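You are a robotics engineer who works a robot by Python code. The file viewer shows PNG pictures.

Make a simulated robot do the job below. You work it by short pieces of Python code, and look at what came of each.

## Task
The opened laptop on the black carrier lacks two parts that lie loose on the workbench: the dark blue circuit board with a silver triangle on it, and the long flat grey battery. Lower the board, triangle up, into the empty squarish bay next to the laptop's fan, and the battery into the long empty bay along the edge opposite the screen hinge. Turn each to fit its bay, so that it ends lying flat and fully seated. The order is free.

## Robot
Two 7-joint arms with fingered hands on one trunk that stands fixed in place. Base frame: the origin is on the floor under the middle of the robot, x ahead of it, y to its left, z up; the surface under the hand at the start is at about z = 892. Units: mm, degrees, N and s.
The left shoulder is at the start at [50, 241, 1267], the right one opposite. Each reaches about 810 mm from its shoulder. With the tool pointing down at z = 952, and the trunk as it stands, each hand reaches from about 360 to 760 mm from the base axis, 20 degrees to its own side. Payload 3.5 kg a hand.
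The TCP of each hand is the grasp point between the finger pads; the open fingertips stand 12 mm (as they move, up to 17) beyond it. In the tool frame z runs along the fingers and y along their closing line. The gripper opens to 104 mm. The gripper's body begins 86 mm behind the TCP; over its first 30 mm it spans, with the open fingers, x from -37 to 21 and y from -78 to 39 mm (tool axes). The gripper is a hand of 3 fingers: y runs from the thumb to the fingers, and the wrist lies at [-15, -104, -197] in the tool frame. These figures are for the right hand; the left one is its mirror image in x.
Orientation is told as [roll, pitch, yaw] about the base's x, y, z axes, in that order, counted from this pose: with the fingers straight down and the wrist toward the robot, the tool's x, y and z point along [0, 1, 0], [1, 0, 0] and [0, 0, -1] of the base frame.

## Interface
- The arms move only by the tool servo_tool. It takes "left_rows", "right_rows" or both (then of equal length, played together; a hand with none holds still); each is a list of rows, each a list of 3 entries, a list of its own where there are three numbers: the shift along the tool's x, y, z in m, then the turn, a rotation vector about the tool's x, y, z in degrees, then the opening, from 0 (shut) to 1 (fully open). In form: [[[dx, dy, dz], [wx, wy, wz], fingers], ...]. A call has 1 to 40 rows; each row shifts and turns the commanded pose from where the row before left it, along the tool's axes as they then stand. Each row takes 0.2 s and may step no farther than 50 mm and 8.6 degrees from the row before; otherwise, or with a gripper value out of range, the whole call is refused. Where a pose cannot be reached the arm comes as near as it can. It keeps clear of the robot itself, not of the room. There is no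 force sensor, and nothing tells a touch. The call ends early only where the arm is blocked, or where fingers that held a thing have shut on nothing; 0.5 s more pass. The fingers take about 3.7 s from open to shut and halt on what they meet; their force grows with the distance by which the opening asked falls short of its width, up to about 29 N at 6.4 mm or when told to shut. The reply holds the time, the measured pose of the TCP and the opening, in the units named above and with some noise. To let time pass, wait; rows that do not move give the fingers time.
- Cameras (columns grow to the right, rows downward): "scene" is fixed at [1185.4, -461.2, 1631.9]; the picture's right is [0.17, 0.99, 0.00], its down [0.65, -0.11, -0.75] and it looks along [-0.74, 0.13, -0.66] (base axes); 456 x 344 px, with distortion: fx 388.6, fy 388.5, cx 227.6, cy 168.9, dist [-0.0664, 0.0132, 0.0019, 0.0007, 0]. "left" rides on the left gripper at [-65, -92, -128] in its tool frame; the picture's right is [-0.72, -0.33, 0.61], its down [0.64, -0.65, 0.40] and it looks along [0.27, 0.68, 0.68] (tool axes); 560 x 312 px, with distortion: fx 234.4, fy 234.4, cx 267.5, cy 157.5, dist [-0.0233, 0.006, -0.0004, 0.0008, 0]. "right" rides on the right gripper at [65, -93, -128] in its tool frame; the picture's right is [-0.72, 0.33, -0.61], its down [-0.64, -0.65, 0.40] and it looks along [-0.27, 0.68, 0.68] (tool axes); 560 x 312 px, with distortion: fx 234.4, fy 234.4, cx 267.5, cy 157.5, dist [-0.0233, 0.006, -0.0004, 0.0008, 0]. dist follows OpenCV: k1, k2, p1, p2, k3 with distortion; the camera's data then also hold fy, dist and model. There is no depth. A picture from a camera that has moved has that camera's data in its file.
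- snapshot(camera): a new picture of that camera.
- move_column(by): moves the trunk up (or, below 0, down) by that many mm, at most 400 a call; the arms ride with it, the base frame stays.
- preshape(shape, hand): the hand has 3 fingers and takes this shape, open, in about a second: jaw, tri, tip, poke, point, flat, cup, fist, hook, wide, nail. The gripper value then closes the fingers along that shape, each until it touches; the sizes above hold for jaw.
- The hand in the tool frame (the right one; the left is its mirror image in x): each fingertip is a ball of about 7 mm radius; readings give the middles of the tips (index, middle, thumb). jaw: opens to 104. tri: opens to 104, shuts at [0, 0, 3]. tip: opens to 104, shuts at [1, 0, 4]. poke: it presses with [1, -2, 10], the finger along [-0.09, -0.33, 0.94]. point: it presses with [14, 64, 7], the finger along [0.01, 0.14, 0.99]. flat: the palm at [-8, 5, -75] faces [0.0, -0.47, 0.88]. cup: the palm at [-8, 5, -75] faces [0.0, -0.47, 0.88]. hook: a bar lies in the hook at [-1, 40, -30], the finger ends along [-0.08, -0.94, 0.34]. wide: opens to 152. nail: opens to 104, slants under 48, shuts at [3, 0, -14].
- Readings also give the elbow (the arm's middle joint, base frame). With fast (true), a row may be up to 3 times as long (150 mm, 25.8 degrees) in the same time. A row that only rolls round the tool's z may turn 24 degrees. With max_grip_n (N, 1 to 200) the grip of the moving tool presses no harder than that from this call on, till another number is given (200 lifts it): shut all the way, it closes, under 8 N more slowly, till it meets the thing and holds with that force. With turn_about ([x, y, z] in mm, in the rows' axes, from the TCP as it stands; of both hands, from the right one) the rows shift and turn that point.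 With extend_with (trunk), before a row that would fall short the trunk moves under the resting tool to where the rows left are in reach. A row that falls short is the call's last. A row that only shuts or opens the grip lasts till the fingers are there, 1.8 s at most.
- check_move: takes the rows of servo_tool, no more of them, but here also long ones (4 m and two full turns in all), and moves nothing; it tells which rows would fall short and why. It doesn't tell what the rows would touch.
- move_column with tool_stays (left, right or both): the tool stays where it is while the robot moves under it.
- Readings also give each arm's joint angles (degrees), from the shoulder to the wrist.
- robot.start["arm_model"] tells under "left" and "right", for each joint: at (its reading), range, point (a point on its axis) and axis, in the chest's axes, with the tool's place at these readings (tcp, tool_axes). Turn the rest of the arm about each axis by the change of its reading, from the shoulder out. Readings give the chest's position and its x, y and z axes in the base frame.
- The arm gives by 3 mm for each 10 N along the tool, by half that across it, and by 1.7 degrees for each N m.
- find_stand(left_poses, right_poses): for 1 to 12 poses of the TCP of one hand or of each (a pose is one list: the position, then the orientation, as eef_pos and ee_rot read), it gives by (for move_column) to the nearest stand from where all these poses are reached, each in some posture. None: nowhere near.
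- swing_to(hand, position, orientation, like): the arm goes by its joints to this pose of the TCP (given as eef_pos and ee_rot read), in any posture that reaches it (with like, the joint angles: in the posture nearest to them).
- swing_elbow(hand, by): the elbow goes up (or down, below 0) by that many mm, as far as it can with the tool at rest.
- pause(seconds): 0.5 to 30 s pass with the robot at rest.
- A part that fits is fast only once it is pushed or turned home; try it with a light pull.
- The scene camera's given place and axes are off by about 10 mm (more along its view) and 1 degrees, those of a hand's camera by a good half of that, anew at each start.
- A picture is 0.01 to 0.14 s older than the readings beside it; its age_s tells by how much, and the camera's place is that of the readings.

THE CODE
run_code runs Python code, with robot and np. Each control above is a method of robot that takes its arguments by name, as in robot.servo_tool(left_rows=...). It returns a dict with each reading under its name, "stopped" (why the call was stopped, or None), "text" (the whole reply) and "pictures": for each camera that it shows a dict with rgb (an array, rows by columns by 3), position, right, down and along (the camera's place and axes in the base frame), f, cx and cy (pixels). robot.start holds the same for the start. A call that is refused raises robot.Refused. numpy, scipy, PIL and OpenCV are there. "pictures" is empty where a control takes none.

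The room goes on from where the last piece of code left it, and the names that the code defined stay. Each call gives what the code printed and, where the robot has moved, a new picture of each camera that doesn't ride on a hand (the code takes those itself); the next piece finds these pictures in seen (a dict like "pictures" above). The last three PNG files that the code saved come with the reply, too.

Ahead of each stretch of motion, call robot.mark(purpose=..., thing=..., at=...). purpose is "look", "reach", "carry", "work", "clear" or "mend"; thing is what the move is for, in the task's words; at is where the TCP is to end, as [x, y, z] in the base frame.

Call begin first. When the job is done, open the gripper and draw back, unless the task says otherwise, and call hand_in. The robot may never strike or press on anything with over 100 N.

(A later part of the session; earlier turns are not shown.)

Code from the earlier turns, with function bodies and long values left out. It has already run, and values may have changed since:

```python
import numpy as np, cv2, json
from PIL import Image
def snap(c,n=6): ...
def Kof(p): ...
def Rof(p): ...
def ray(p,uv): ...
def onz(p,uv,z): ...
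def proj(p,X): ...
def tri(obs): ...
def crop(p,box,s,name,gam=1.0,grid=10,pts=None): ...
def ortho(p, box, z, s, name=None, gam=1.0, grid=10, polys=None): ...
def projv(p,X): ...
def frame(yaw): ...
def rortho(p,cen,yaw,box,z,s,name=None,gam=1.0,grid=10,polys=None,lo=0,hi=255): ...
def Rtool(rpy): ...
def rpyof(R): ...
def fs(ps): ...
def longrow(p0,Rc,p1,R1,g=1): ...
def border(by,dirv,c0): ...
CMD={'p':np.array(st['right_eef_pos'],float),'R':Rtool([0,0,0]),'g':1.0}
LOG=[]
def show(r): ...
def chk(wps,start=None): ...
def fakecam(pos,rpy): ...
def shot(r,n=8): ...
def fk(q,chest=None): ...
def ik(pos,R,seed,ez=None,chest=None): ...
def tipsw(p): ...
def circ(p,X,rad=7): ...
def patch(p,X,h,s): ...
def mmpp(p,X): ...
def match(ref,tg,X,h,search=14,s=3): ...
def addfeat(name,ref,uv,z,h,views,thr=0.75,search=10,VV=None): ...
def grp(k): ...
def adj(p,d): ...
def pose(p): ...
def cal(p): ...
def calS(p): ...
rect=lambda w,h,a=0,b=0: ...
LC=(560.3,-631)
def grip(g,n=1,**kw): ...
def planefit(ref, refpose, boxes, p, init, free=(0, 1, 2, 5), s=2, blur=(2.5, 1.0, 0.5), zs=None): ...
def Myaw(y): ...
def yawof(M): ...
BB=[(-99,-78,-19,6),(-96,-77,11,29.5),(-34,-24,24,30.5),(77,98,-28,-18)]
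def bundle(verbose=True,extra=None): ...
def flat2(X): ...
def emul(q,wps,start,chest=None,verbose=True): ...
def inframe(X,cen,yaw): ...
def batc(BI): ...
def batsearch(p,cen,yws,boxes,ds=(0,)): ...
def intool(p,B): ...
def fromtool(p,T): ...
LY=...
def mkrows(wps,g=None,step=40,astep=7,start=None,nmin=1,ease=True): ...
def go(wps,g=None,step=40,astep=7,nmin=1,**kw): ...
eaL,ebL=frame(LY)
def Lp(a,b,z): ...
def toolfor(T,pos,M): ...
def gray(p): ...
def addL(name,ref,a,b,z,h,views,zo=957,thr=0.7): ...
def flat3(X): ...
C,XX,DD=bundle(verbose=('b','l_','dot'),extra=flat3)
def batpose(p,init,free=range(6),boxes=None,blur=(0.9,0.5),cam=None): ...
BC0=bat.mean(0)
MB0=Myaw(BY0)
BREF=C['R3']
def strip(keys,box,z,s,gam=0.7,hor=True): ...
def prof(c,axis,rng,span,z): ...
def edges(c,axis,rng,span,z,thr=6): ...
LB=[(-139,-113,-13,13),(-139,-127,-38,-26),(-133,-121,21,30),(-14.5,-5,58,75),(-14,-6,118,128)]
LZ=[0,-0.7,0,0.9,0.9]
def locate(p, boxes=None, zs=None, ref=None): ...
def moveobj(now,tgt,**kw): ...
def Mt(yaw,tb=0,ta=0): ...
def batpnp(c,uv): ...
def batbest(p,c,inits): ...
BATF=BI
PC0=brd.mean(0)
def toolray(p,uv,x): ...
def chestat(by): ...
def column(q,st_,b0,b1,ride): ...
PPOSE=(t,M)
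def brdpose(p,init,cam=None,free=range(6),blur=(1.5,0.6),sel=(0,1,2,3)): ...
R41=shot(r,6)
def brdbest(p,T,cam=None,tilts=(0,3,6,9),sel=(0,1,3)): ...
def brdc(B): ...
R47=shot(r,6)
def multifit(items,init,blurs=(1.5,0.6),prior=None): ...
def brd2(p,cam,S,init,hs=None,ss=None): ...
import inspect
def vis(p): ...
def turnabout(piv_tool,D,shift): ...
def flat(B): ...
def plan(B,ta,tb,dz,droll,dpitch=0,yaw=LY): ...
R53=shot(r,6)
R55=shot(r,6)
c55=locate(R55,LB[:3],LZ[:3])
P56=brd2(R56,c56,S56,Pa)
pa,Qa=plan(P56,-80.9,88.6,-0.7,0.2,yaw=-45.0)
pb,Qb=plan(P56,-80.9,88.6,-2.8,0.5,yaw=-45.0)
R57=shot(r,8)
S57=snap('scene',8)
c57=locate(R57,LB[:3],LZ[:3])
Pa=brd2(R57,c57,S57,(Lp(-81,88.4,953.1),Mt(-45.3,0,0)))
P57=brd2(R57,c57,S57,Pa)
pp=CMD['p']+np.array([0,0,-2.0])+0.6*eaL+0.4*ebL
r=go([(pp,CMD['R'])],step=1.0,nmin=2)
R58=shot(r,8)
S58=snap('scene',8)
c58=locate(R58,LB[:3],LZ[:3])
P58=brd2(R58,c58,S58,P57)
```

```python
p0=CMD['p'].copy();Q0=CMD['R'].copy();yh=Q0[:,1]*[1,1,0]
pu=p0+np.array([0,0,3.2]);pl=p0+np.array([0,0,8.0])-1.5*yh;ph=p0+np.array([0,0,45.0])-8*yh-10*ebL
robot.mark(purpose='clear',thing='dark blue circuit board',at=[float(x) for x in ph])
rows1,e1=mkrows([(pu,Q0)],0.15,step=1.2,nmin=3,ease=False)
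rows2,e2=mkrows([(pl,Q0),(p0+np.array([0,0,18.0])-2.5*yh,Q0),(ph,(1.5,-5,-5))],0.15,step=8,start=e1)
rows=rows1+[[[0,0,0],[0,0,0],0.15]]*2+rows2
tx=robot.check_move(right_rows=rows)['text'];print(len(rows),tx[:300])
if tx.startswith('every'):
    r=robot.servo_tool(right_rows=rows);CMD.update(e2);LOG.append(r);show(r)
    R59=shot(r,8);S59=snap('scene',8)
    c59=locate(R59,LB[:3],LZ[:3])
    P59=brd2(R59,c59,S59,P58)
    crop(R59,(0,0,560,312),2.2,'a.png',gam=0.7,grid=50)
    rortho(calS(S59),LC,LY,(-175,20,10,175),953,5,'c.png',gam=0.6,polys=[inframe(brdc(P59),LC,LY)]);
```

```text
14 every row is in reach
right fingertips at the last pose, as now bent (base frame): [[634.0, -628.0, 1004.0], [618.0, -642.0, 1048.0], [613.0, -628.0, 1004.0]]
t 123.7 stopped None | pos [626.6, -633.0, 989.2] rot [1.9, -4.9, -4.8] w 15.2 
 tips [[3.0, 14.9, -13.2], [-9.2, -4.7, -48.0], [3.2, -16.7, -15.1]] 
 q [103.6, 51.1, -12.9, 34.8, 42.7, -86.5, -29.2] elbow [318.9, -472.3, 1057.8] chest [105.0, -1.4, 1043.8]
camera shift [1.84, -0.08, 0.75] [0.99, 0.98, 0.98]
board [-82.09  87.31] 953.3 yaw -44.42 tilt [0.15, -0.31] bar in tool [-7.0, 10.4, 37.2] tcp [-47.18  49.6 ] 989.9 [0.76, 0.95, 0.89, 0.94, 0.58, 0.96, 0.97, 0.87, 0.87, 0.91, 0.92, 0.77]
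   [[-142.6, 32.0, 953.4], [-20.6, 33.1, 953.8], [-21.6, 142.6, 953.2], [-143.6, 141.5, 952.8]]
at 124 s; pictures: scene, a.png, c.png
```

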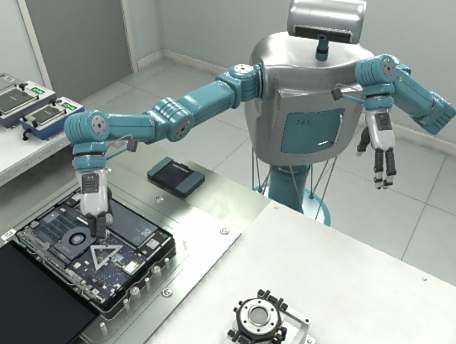

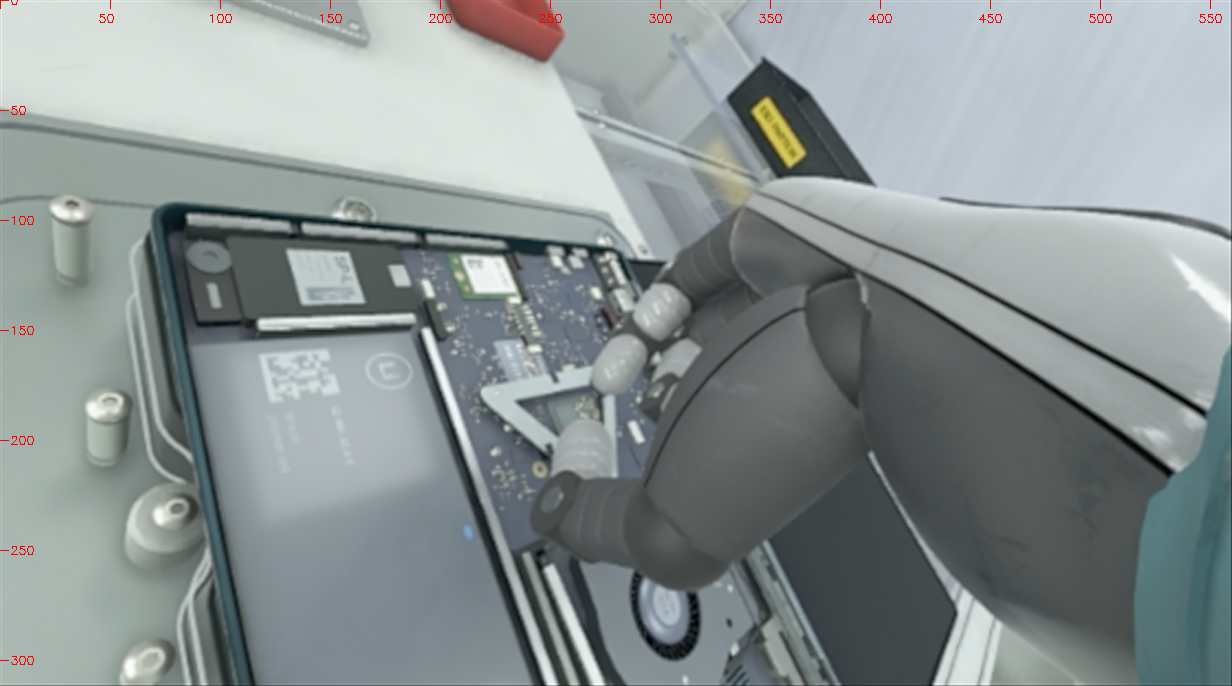

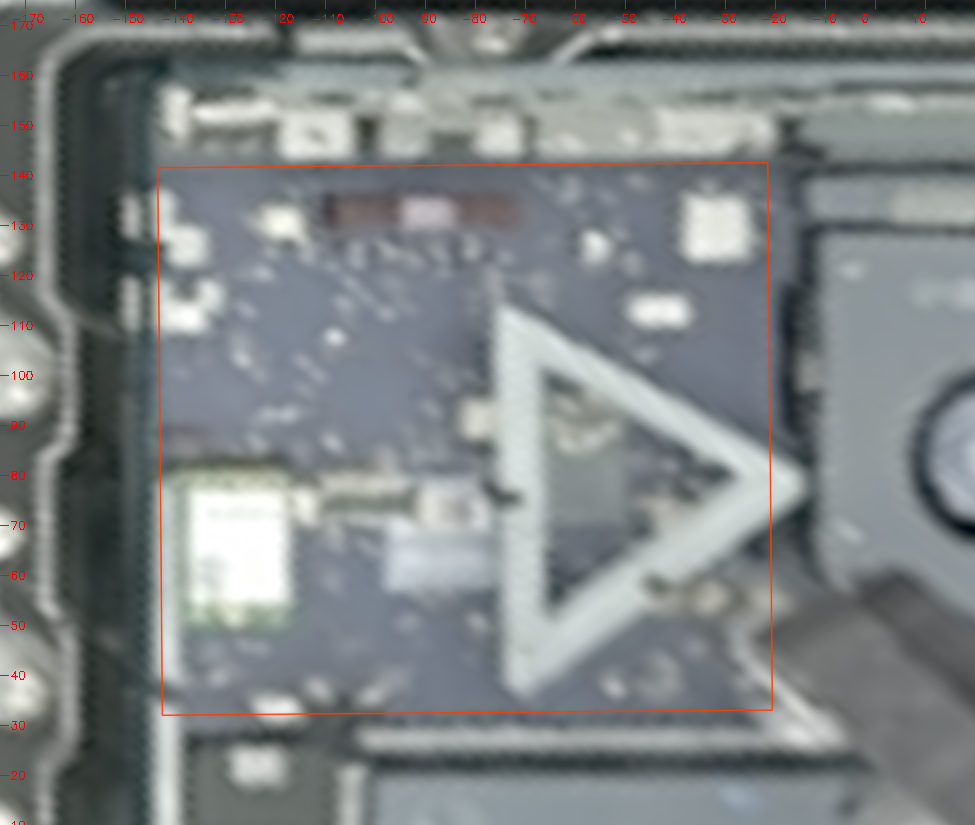

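```python
pe=[520.,-430.,1090.]
robot.mark(purpose='clear',thing='dark blue circuit board',at=pe)
r=go([((600,-595,1035),(1,-4,-4)),(pe,(0,0,0))],g=1.0,step=25,nmin=15)
R60=shot(r,10);S60=snap('scene',12)
cs=calS(S60)
try:
    c60=locate(R60,LB[:3],LZ[:3]);P60=brd2(R60,c60,S60,P59)
except Exception as e: print('fit',e);P60=P59
BF2=batbest(R59,c59,[BATF])
rortho(cs,LC,LY,(-185,185,-80,185),955,3.4,'a.png',gam=0.65,grid=20)
crop(R60,(0,0,560,312),2.2,'b.png',gam=0.8,grid=50)
im=np.concatenate([np.asarray(C['S']['rgb'],np.float32),S60['rgb']],1)
Image.fromarray(cv2.resize(np.clip(im,0,255).astype(np.uint8),None,fx=1.7,fy=1.7,interpolation=cv2.INTER_CUBIC)).save('c.png')
```

```text
t 127.2 stopped None | pos [521.7, -429.4, 1088.5] rot [0.0, -0.3, -0.1] w 91.1 
 tips [[0.5, 58.3, 1.9], [-9.2, -4.7, -48.0], [0.8, -60.1, 1.3]] 
 q [103.6, 64.7, -31.9, 95.7, 74.8, -111.1, 19.8] elbow [267.3, -506.4, 1056.8] chest [103.9, 0.2, 1045.6]
 cmd [ 520. -430. 1090.] [0. 0. 0.]
camera shift [-37.33, 23.87, 45.58] [0.49, 0.84, 0.53]
board [-82.38  86.56] 952.8 yaw -44.5 tilt [-0.24, -0.2] bar in tool [-233.2, 155.7, 182.6] tcp [-105.55 -212.7 ] 1134.7 [0.18, -0.19, 0.15, 0.29, 0.11, 0.97, 0.98, 0.95, 0.94, 0.91, 0.95, 0.8]
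   [[-143.0, 31.4, 953.3], [-21.0, 32.2, 952.8], [-21.8, 141.7, 952.4], [-143.8, 140.9, 952.9]]
battery [ 554.73 -620.66  958.55] yaw -46.35 tilt a,b [1.98, 2.71] in tool [4.48, -75.5, 24.31] [0.98, 0.89, 0.93, 0.42]
[[ -3.39 -11.25]] [[-105.0, -40.4, 953.6], [96.6, -45.8, 960.5], [98.2, 17.9, 963.5], [-103.3, 23.3, 956.6]]
at 131 s; pictures: scene, a.png, b.png, c.png
```

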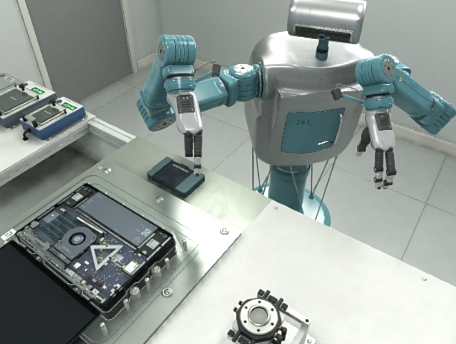

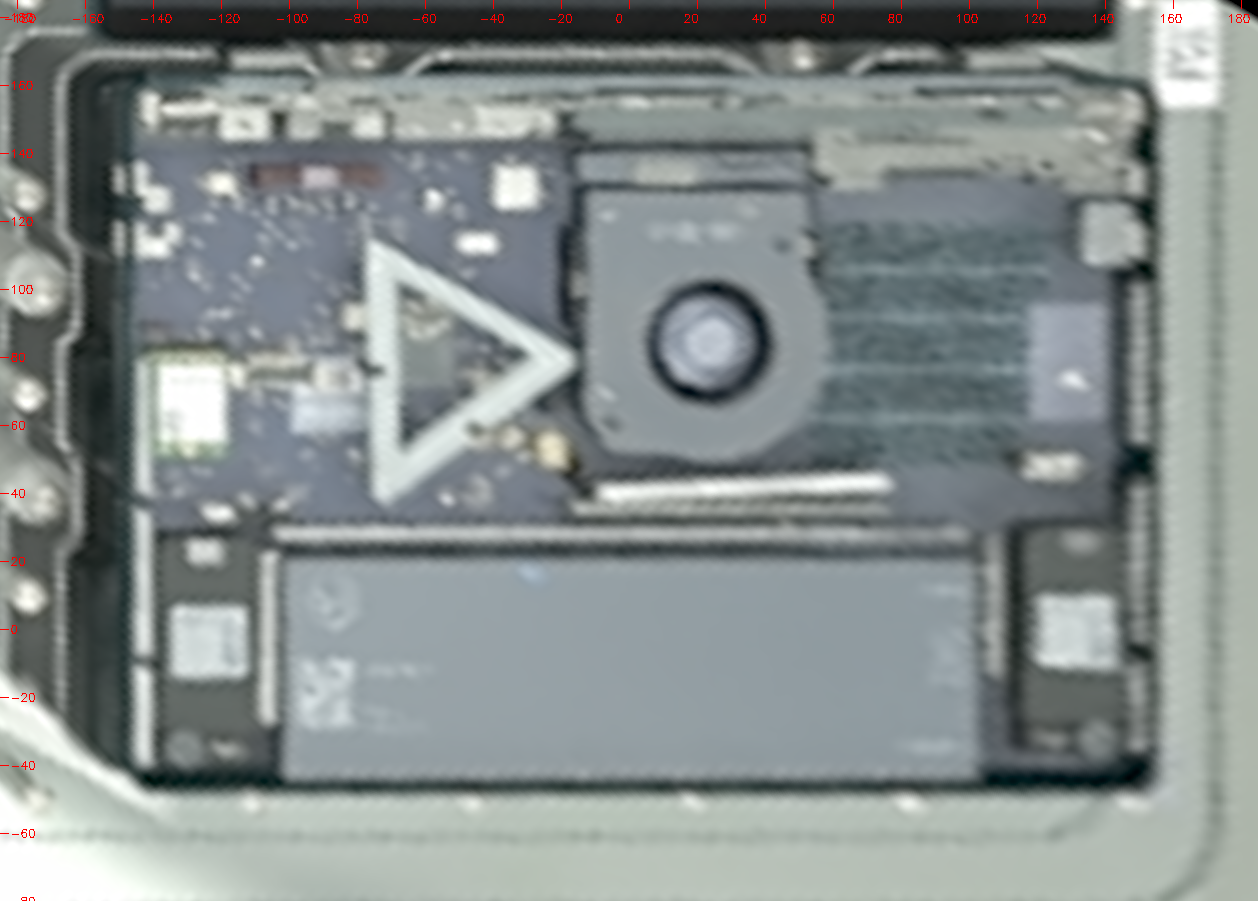

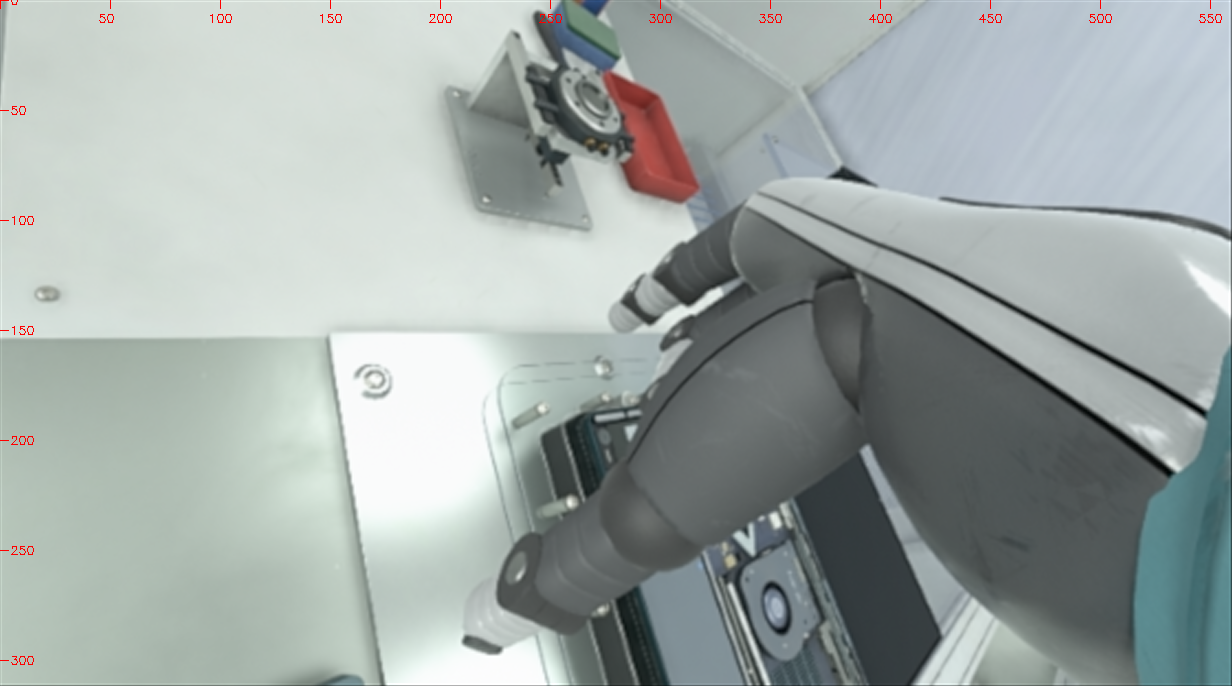

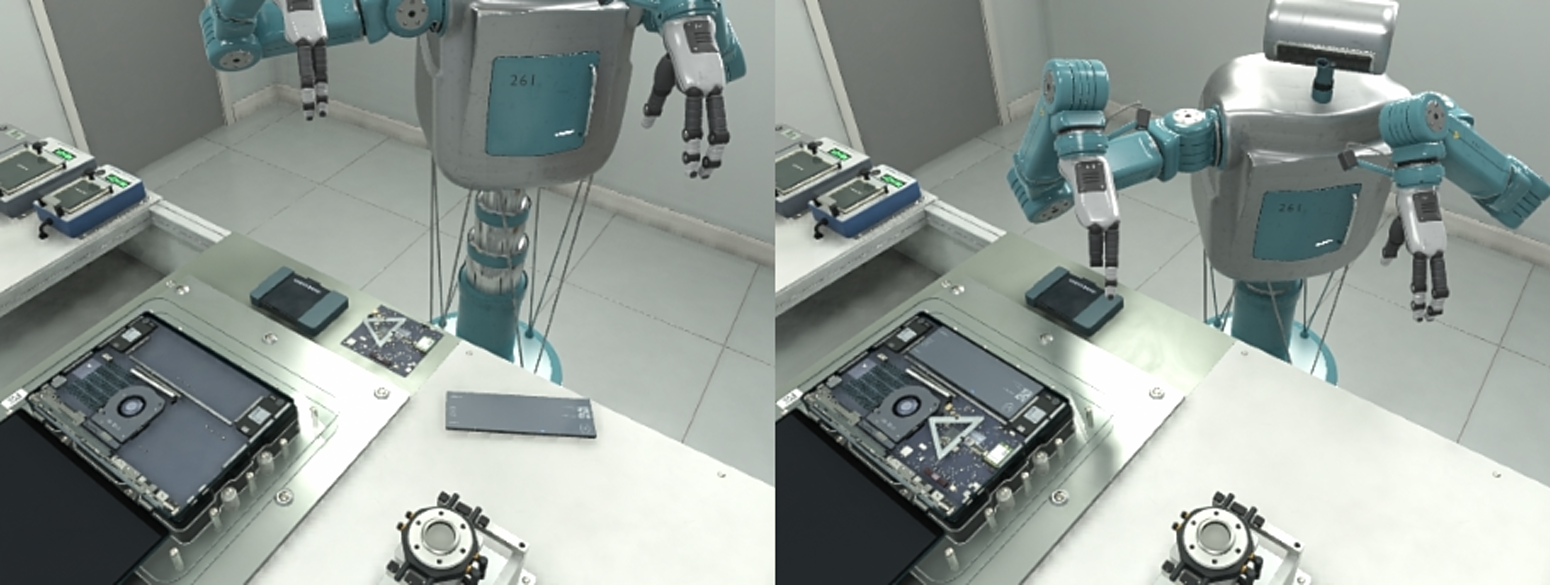

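```python
print(BB);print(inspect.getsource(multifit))
Sc=dict(C['S'],rgb=S60['rgb'],hp=gray(S60))
for p,c in [(R58,c58),(R59,c59),(R55,c55)]:
    t,M,sc=multifit([(BREF,(BC0,MB0),c,BB[:3]),(C['S'],(BC0,MB0),Sc,BB)],BATF[:2])
    B=(t,M);print(inframe(t,LC,LY)[0],round(t[2],1),round(yawof(M),2),np.degrees(np.arcsin(M[2,:2])).round(2),sc,np.c_[inframe(batc(B),LC,LY),batc(B)[:,2]].round(1).tolist())
rortho(cs,LC,LY,(-130,130,-60,45),957,5,'a.png',gam=0.65,grid=10,polys=[inframe(batc(BATF),LC,LY)])
crop(R60,(250,220,390,312),9,'b.png',gam=0.6,grid=10)
crop(S60,(60,175,180,265),10,'c.png',gam=0.6,grid=10)
```

```text
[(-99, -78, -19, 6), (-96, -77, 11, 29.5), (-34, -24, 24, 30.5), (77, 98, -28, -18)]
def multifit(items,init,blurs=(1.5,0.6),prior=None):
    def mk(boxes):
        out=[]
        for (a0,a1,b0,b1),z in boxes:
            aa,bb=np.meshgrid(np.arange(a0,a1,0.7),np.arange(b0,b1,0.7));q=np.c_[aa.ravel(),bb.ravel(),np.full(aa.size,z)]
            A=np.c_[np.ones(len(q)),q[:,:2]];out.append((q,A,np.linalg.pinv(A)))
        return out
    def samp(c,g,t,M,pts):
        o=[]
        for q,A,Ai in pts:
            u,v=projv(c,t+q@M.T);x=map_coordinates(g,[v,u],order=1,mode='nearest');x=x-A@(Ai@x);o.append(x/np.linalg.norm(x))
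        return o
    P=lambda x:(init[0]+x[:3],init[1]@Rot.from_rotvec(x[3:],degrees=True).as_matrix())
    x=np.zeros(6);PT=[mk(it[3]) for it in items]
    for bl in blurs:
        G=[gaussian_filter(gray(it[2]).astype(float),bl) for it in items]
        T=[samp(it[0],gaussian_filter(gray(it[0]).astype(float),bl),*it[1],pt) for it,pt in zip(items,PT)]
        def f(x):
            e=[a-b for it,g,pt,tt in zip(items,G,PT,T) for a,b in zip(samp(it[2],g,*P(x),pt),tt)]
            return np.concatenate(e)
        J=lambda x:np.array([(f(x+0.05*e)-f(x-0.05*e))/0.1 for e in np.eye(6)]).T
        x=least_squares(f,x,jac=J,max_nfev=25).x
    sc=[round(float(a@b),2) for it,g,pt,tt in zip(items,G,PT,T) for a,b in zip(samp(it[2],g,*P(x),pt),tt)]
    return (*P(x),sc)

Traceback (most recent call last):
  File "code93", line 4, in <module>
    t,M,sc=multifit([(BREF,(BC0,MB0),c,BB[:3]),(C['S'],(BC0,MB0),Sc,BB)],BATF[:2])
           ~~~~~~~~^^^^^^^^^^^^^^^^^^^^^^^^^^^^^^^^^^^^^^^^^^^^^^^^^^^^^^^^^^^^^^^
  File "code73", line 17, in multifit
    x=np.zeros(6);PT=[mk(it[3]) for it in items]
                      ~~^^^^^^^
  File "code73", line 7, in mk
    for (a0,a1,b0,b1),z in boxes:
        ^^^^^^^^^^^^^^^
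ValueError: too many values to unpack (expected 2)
at 131 s; pictures: none, as the robot has not moved
```

```python
hb=[(b,0) for b in BB[:3]];sb=[(b,0) for b in BB]+[((80,97,-15,28),0)]
for p,c in [(R58,c58),(R59,c59),(R55,c55)]:
    t,M,sc=multifit([(BREF,(BC0,MB0),c,hb),(C['S'],(BC0,MB0),Sc,sb)],BATF[:2])
    B=(t,M);print(inframe(t,LC,LY)[0],round(t[2],1),round(yawof(M),2),np.degrees(np.arcsin(M[2,:2])).round(2),sc,np.c_[inframe(batc(B),LC,LY),batc(B)[:,2]].round(1).tolist())
rortho(cs,LC,LY,(-130,130,-60,45),957,5,'a.png',gam=0.65,grid=10,polys=[inframe(batc(BATF),LC,LY)])
crop(R60,(250,220,390,312),9,'b.png',gam=0.6,grid=10)
crop(S60,(60,175,180,265),10,'c.png',gam=0.6,grid=10)
```

```text
[ -2.84 -10.18] 957.7 -45.27 [0.36 0.14] [0.93, 0.89, 0.9, 0.88, 0.72, 0.68, 0.79, 0.89] [[-103.9, -41.4, 957.0], [97.8, -42.7, 958.3], [98.2, 21.1, 958.5], [-103.5, 22.4, 957.2]]
[ -2.64 -10.24] 957.9 -45.21 [0.21 0.23] [0.95, 0.89, 0.91, 0.9, 0.71, 0.69, 0.78, 0.89] [[-103.7, -41.6, 957.4], [98.0, -42.7, 958.1], [98.4, 21.1, 958.4], [-103.3, 22.2, 957.6]]
[ -2.8 -10.1] 957.8 -45.25 [0.4  0.31] [0.91, 0.8, 0.89, 0.87, 0.71, 0.67, 0.79, 0.89] [[-103.8, -41.4, 956.9], [97.8, -42.6, 958.3], [98.2, 21.2, 958.6], [-103.5, 22.4, 957.2]]
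at 131 s; pictures: a.png, b.png, c.png
```

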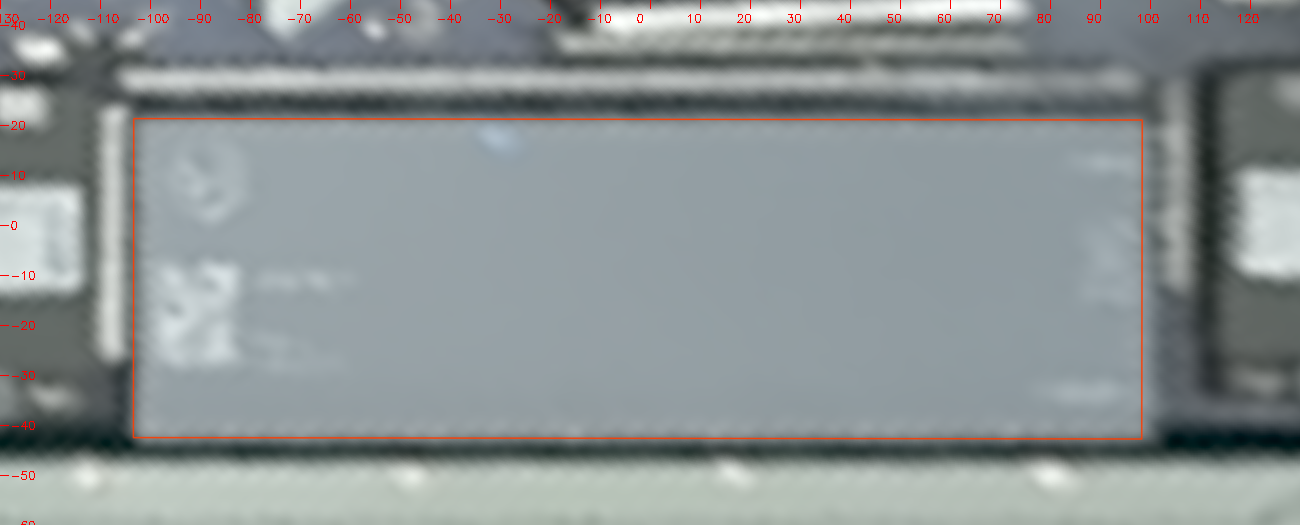

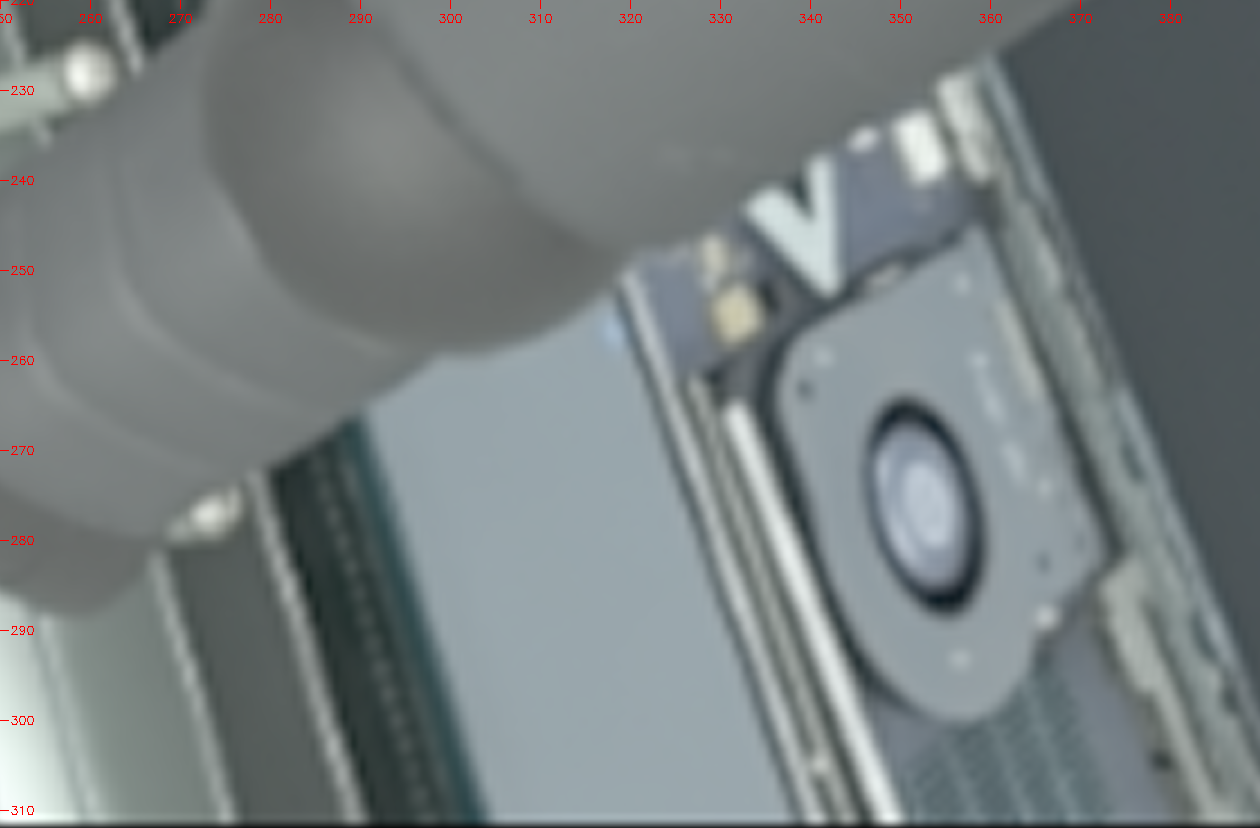

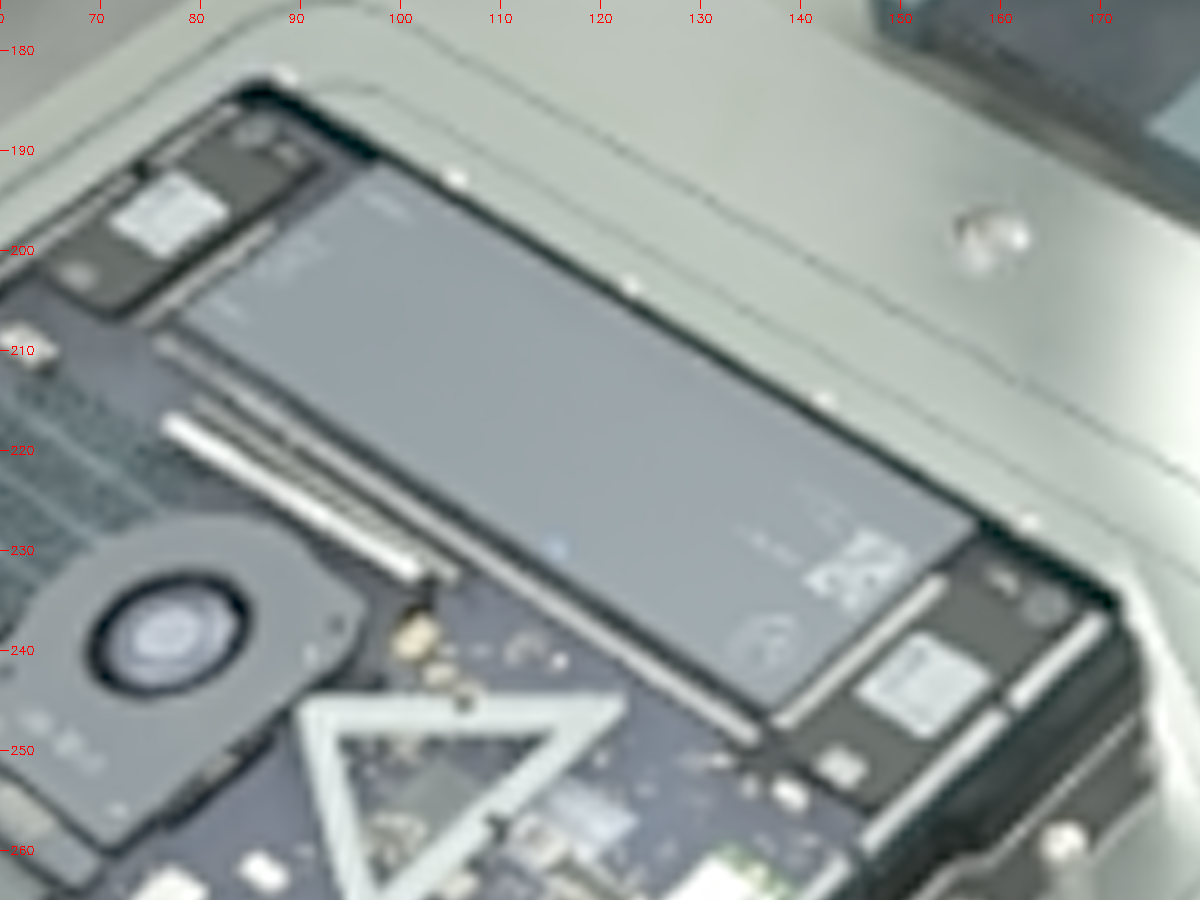

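Request:
hand_in()

```text
Handed in.
```

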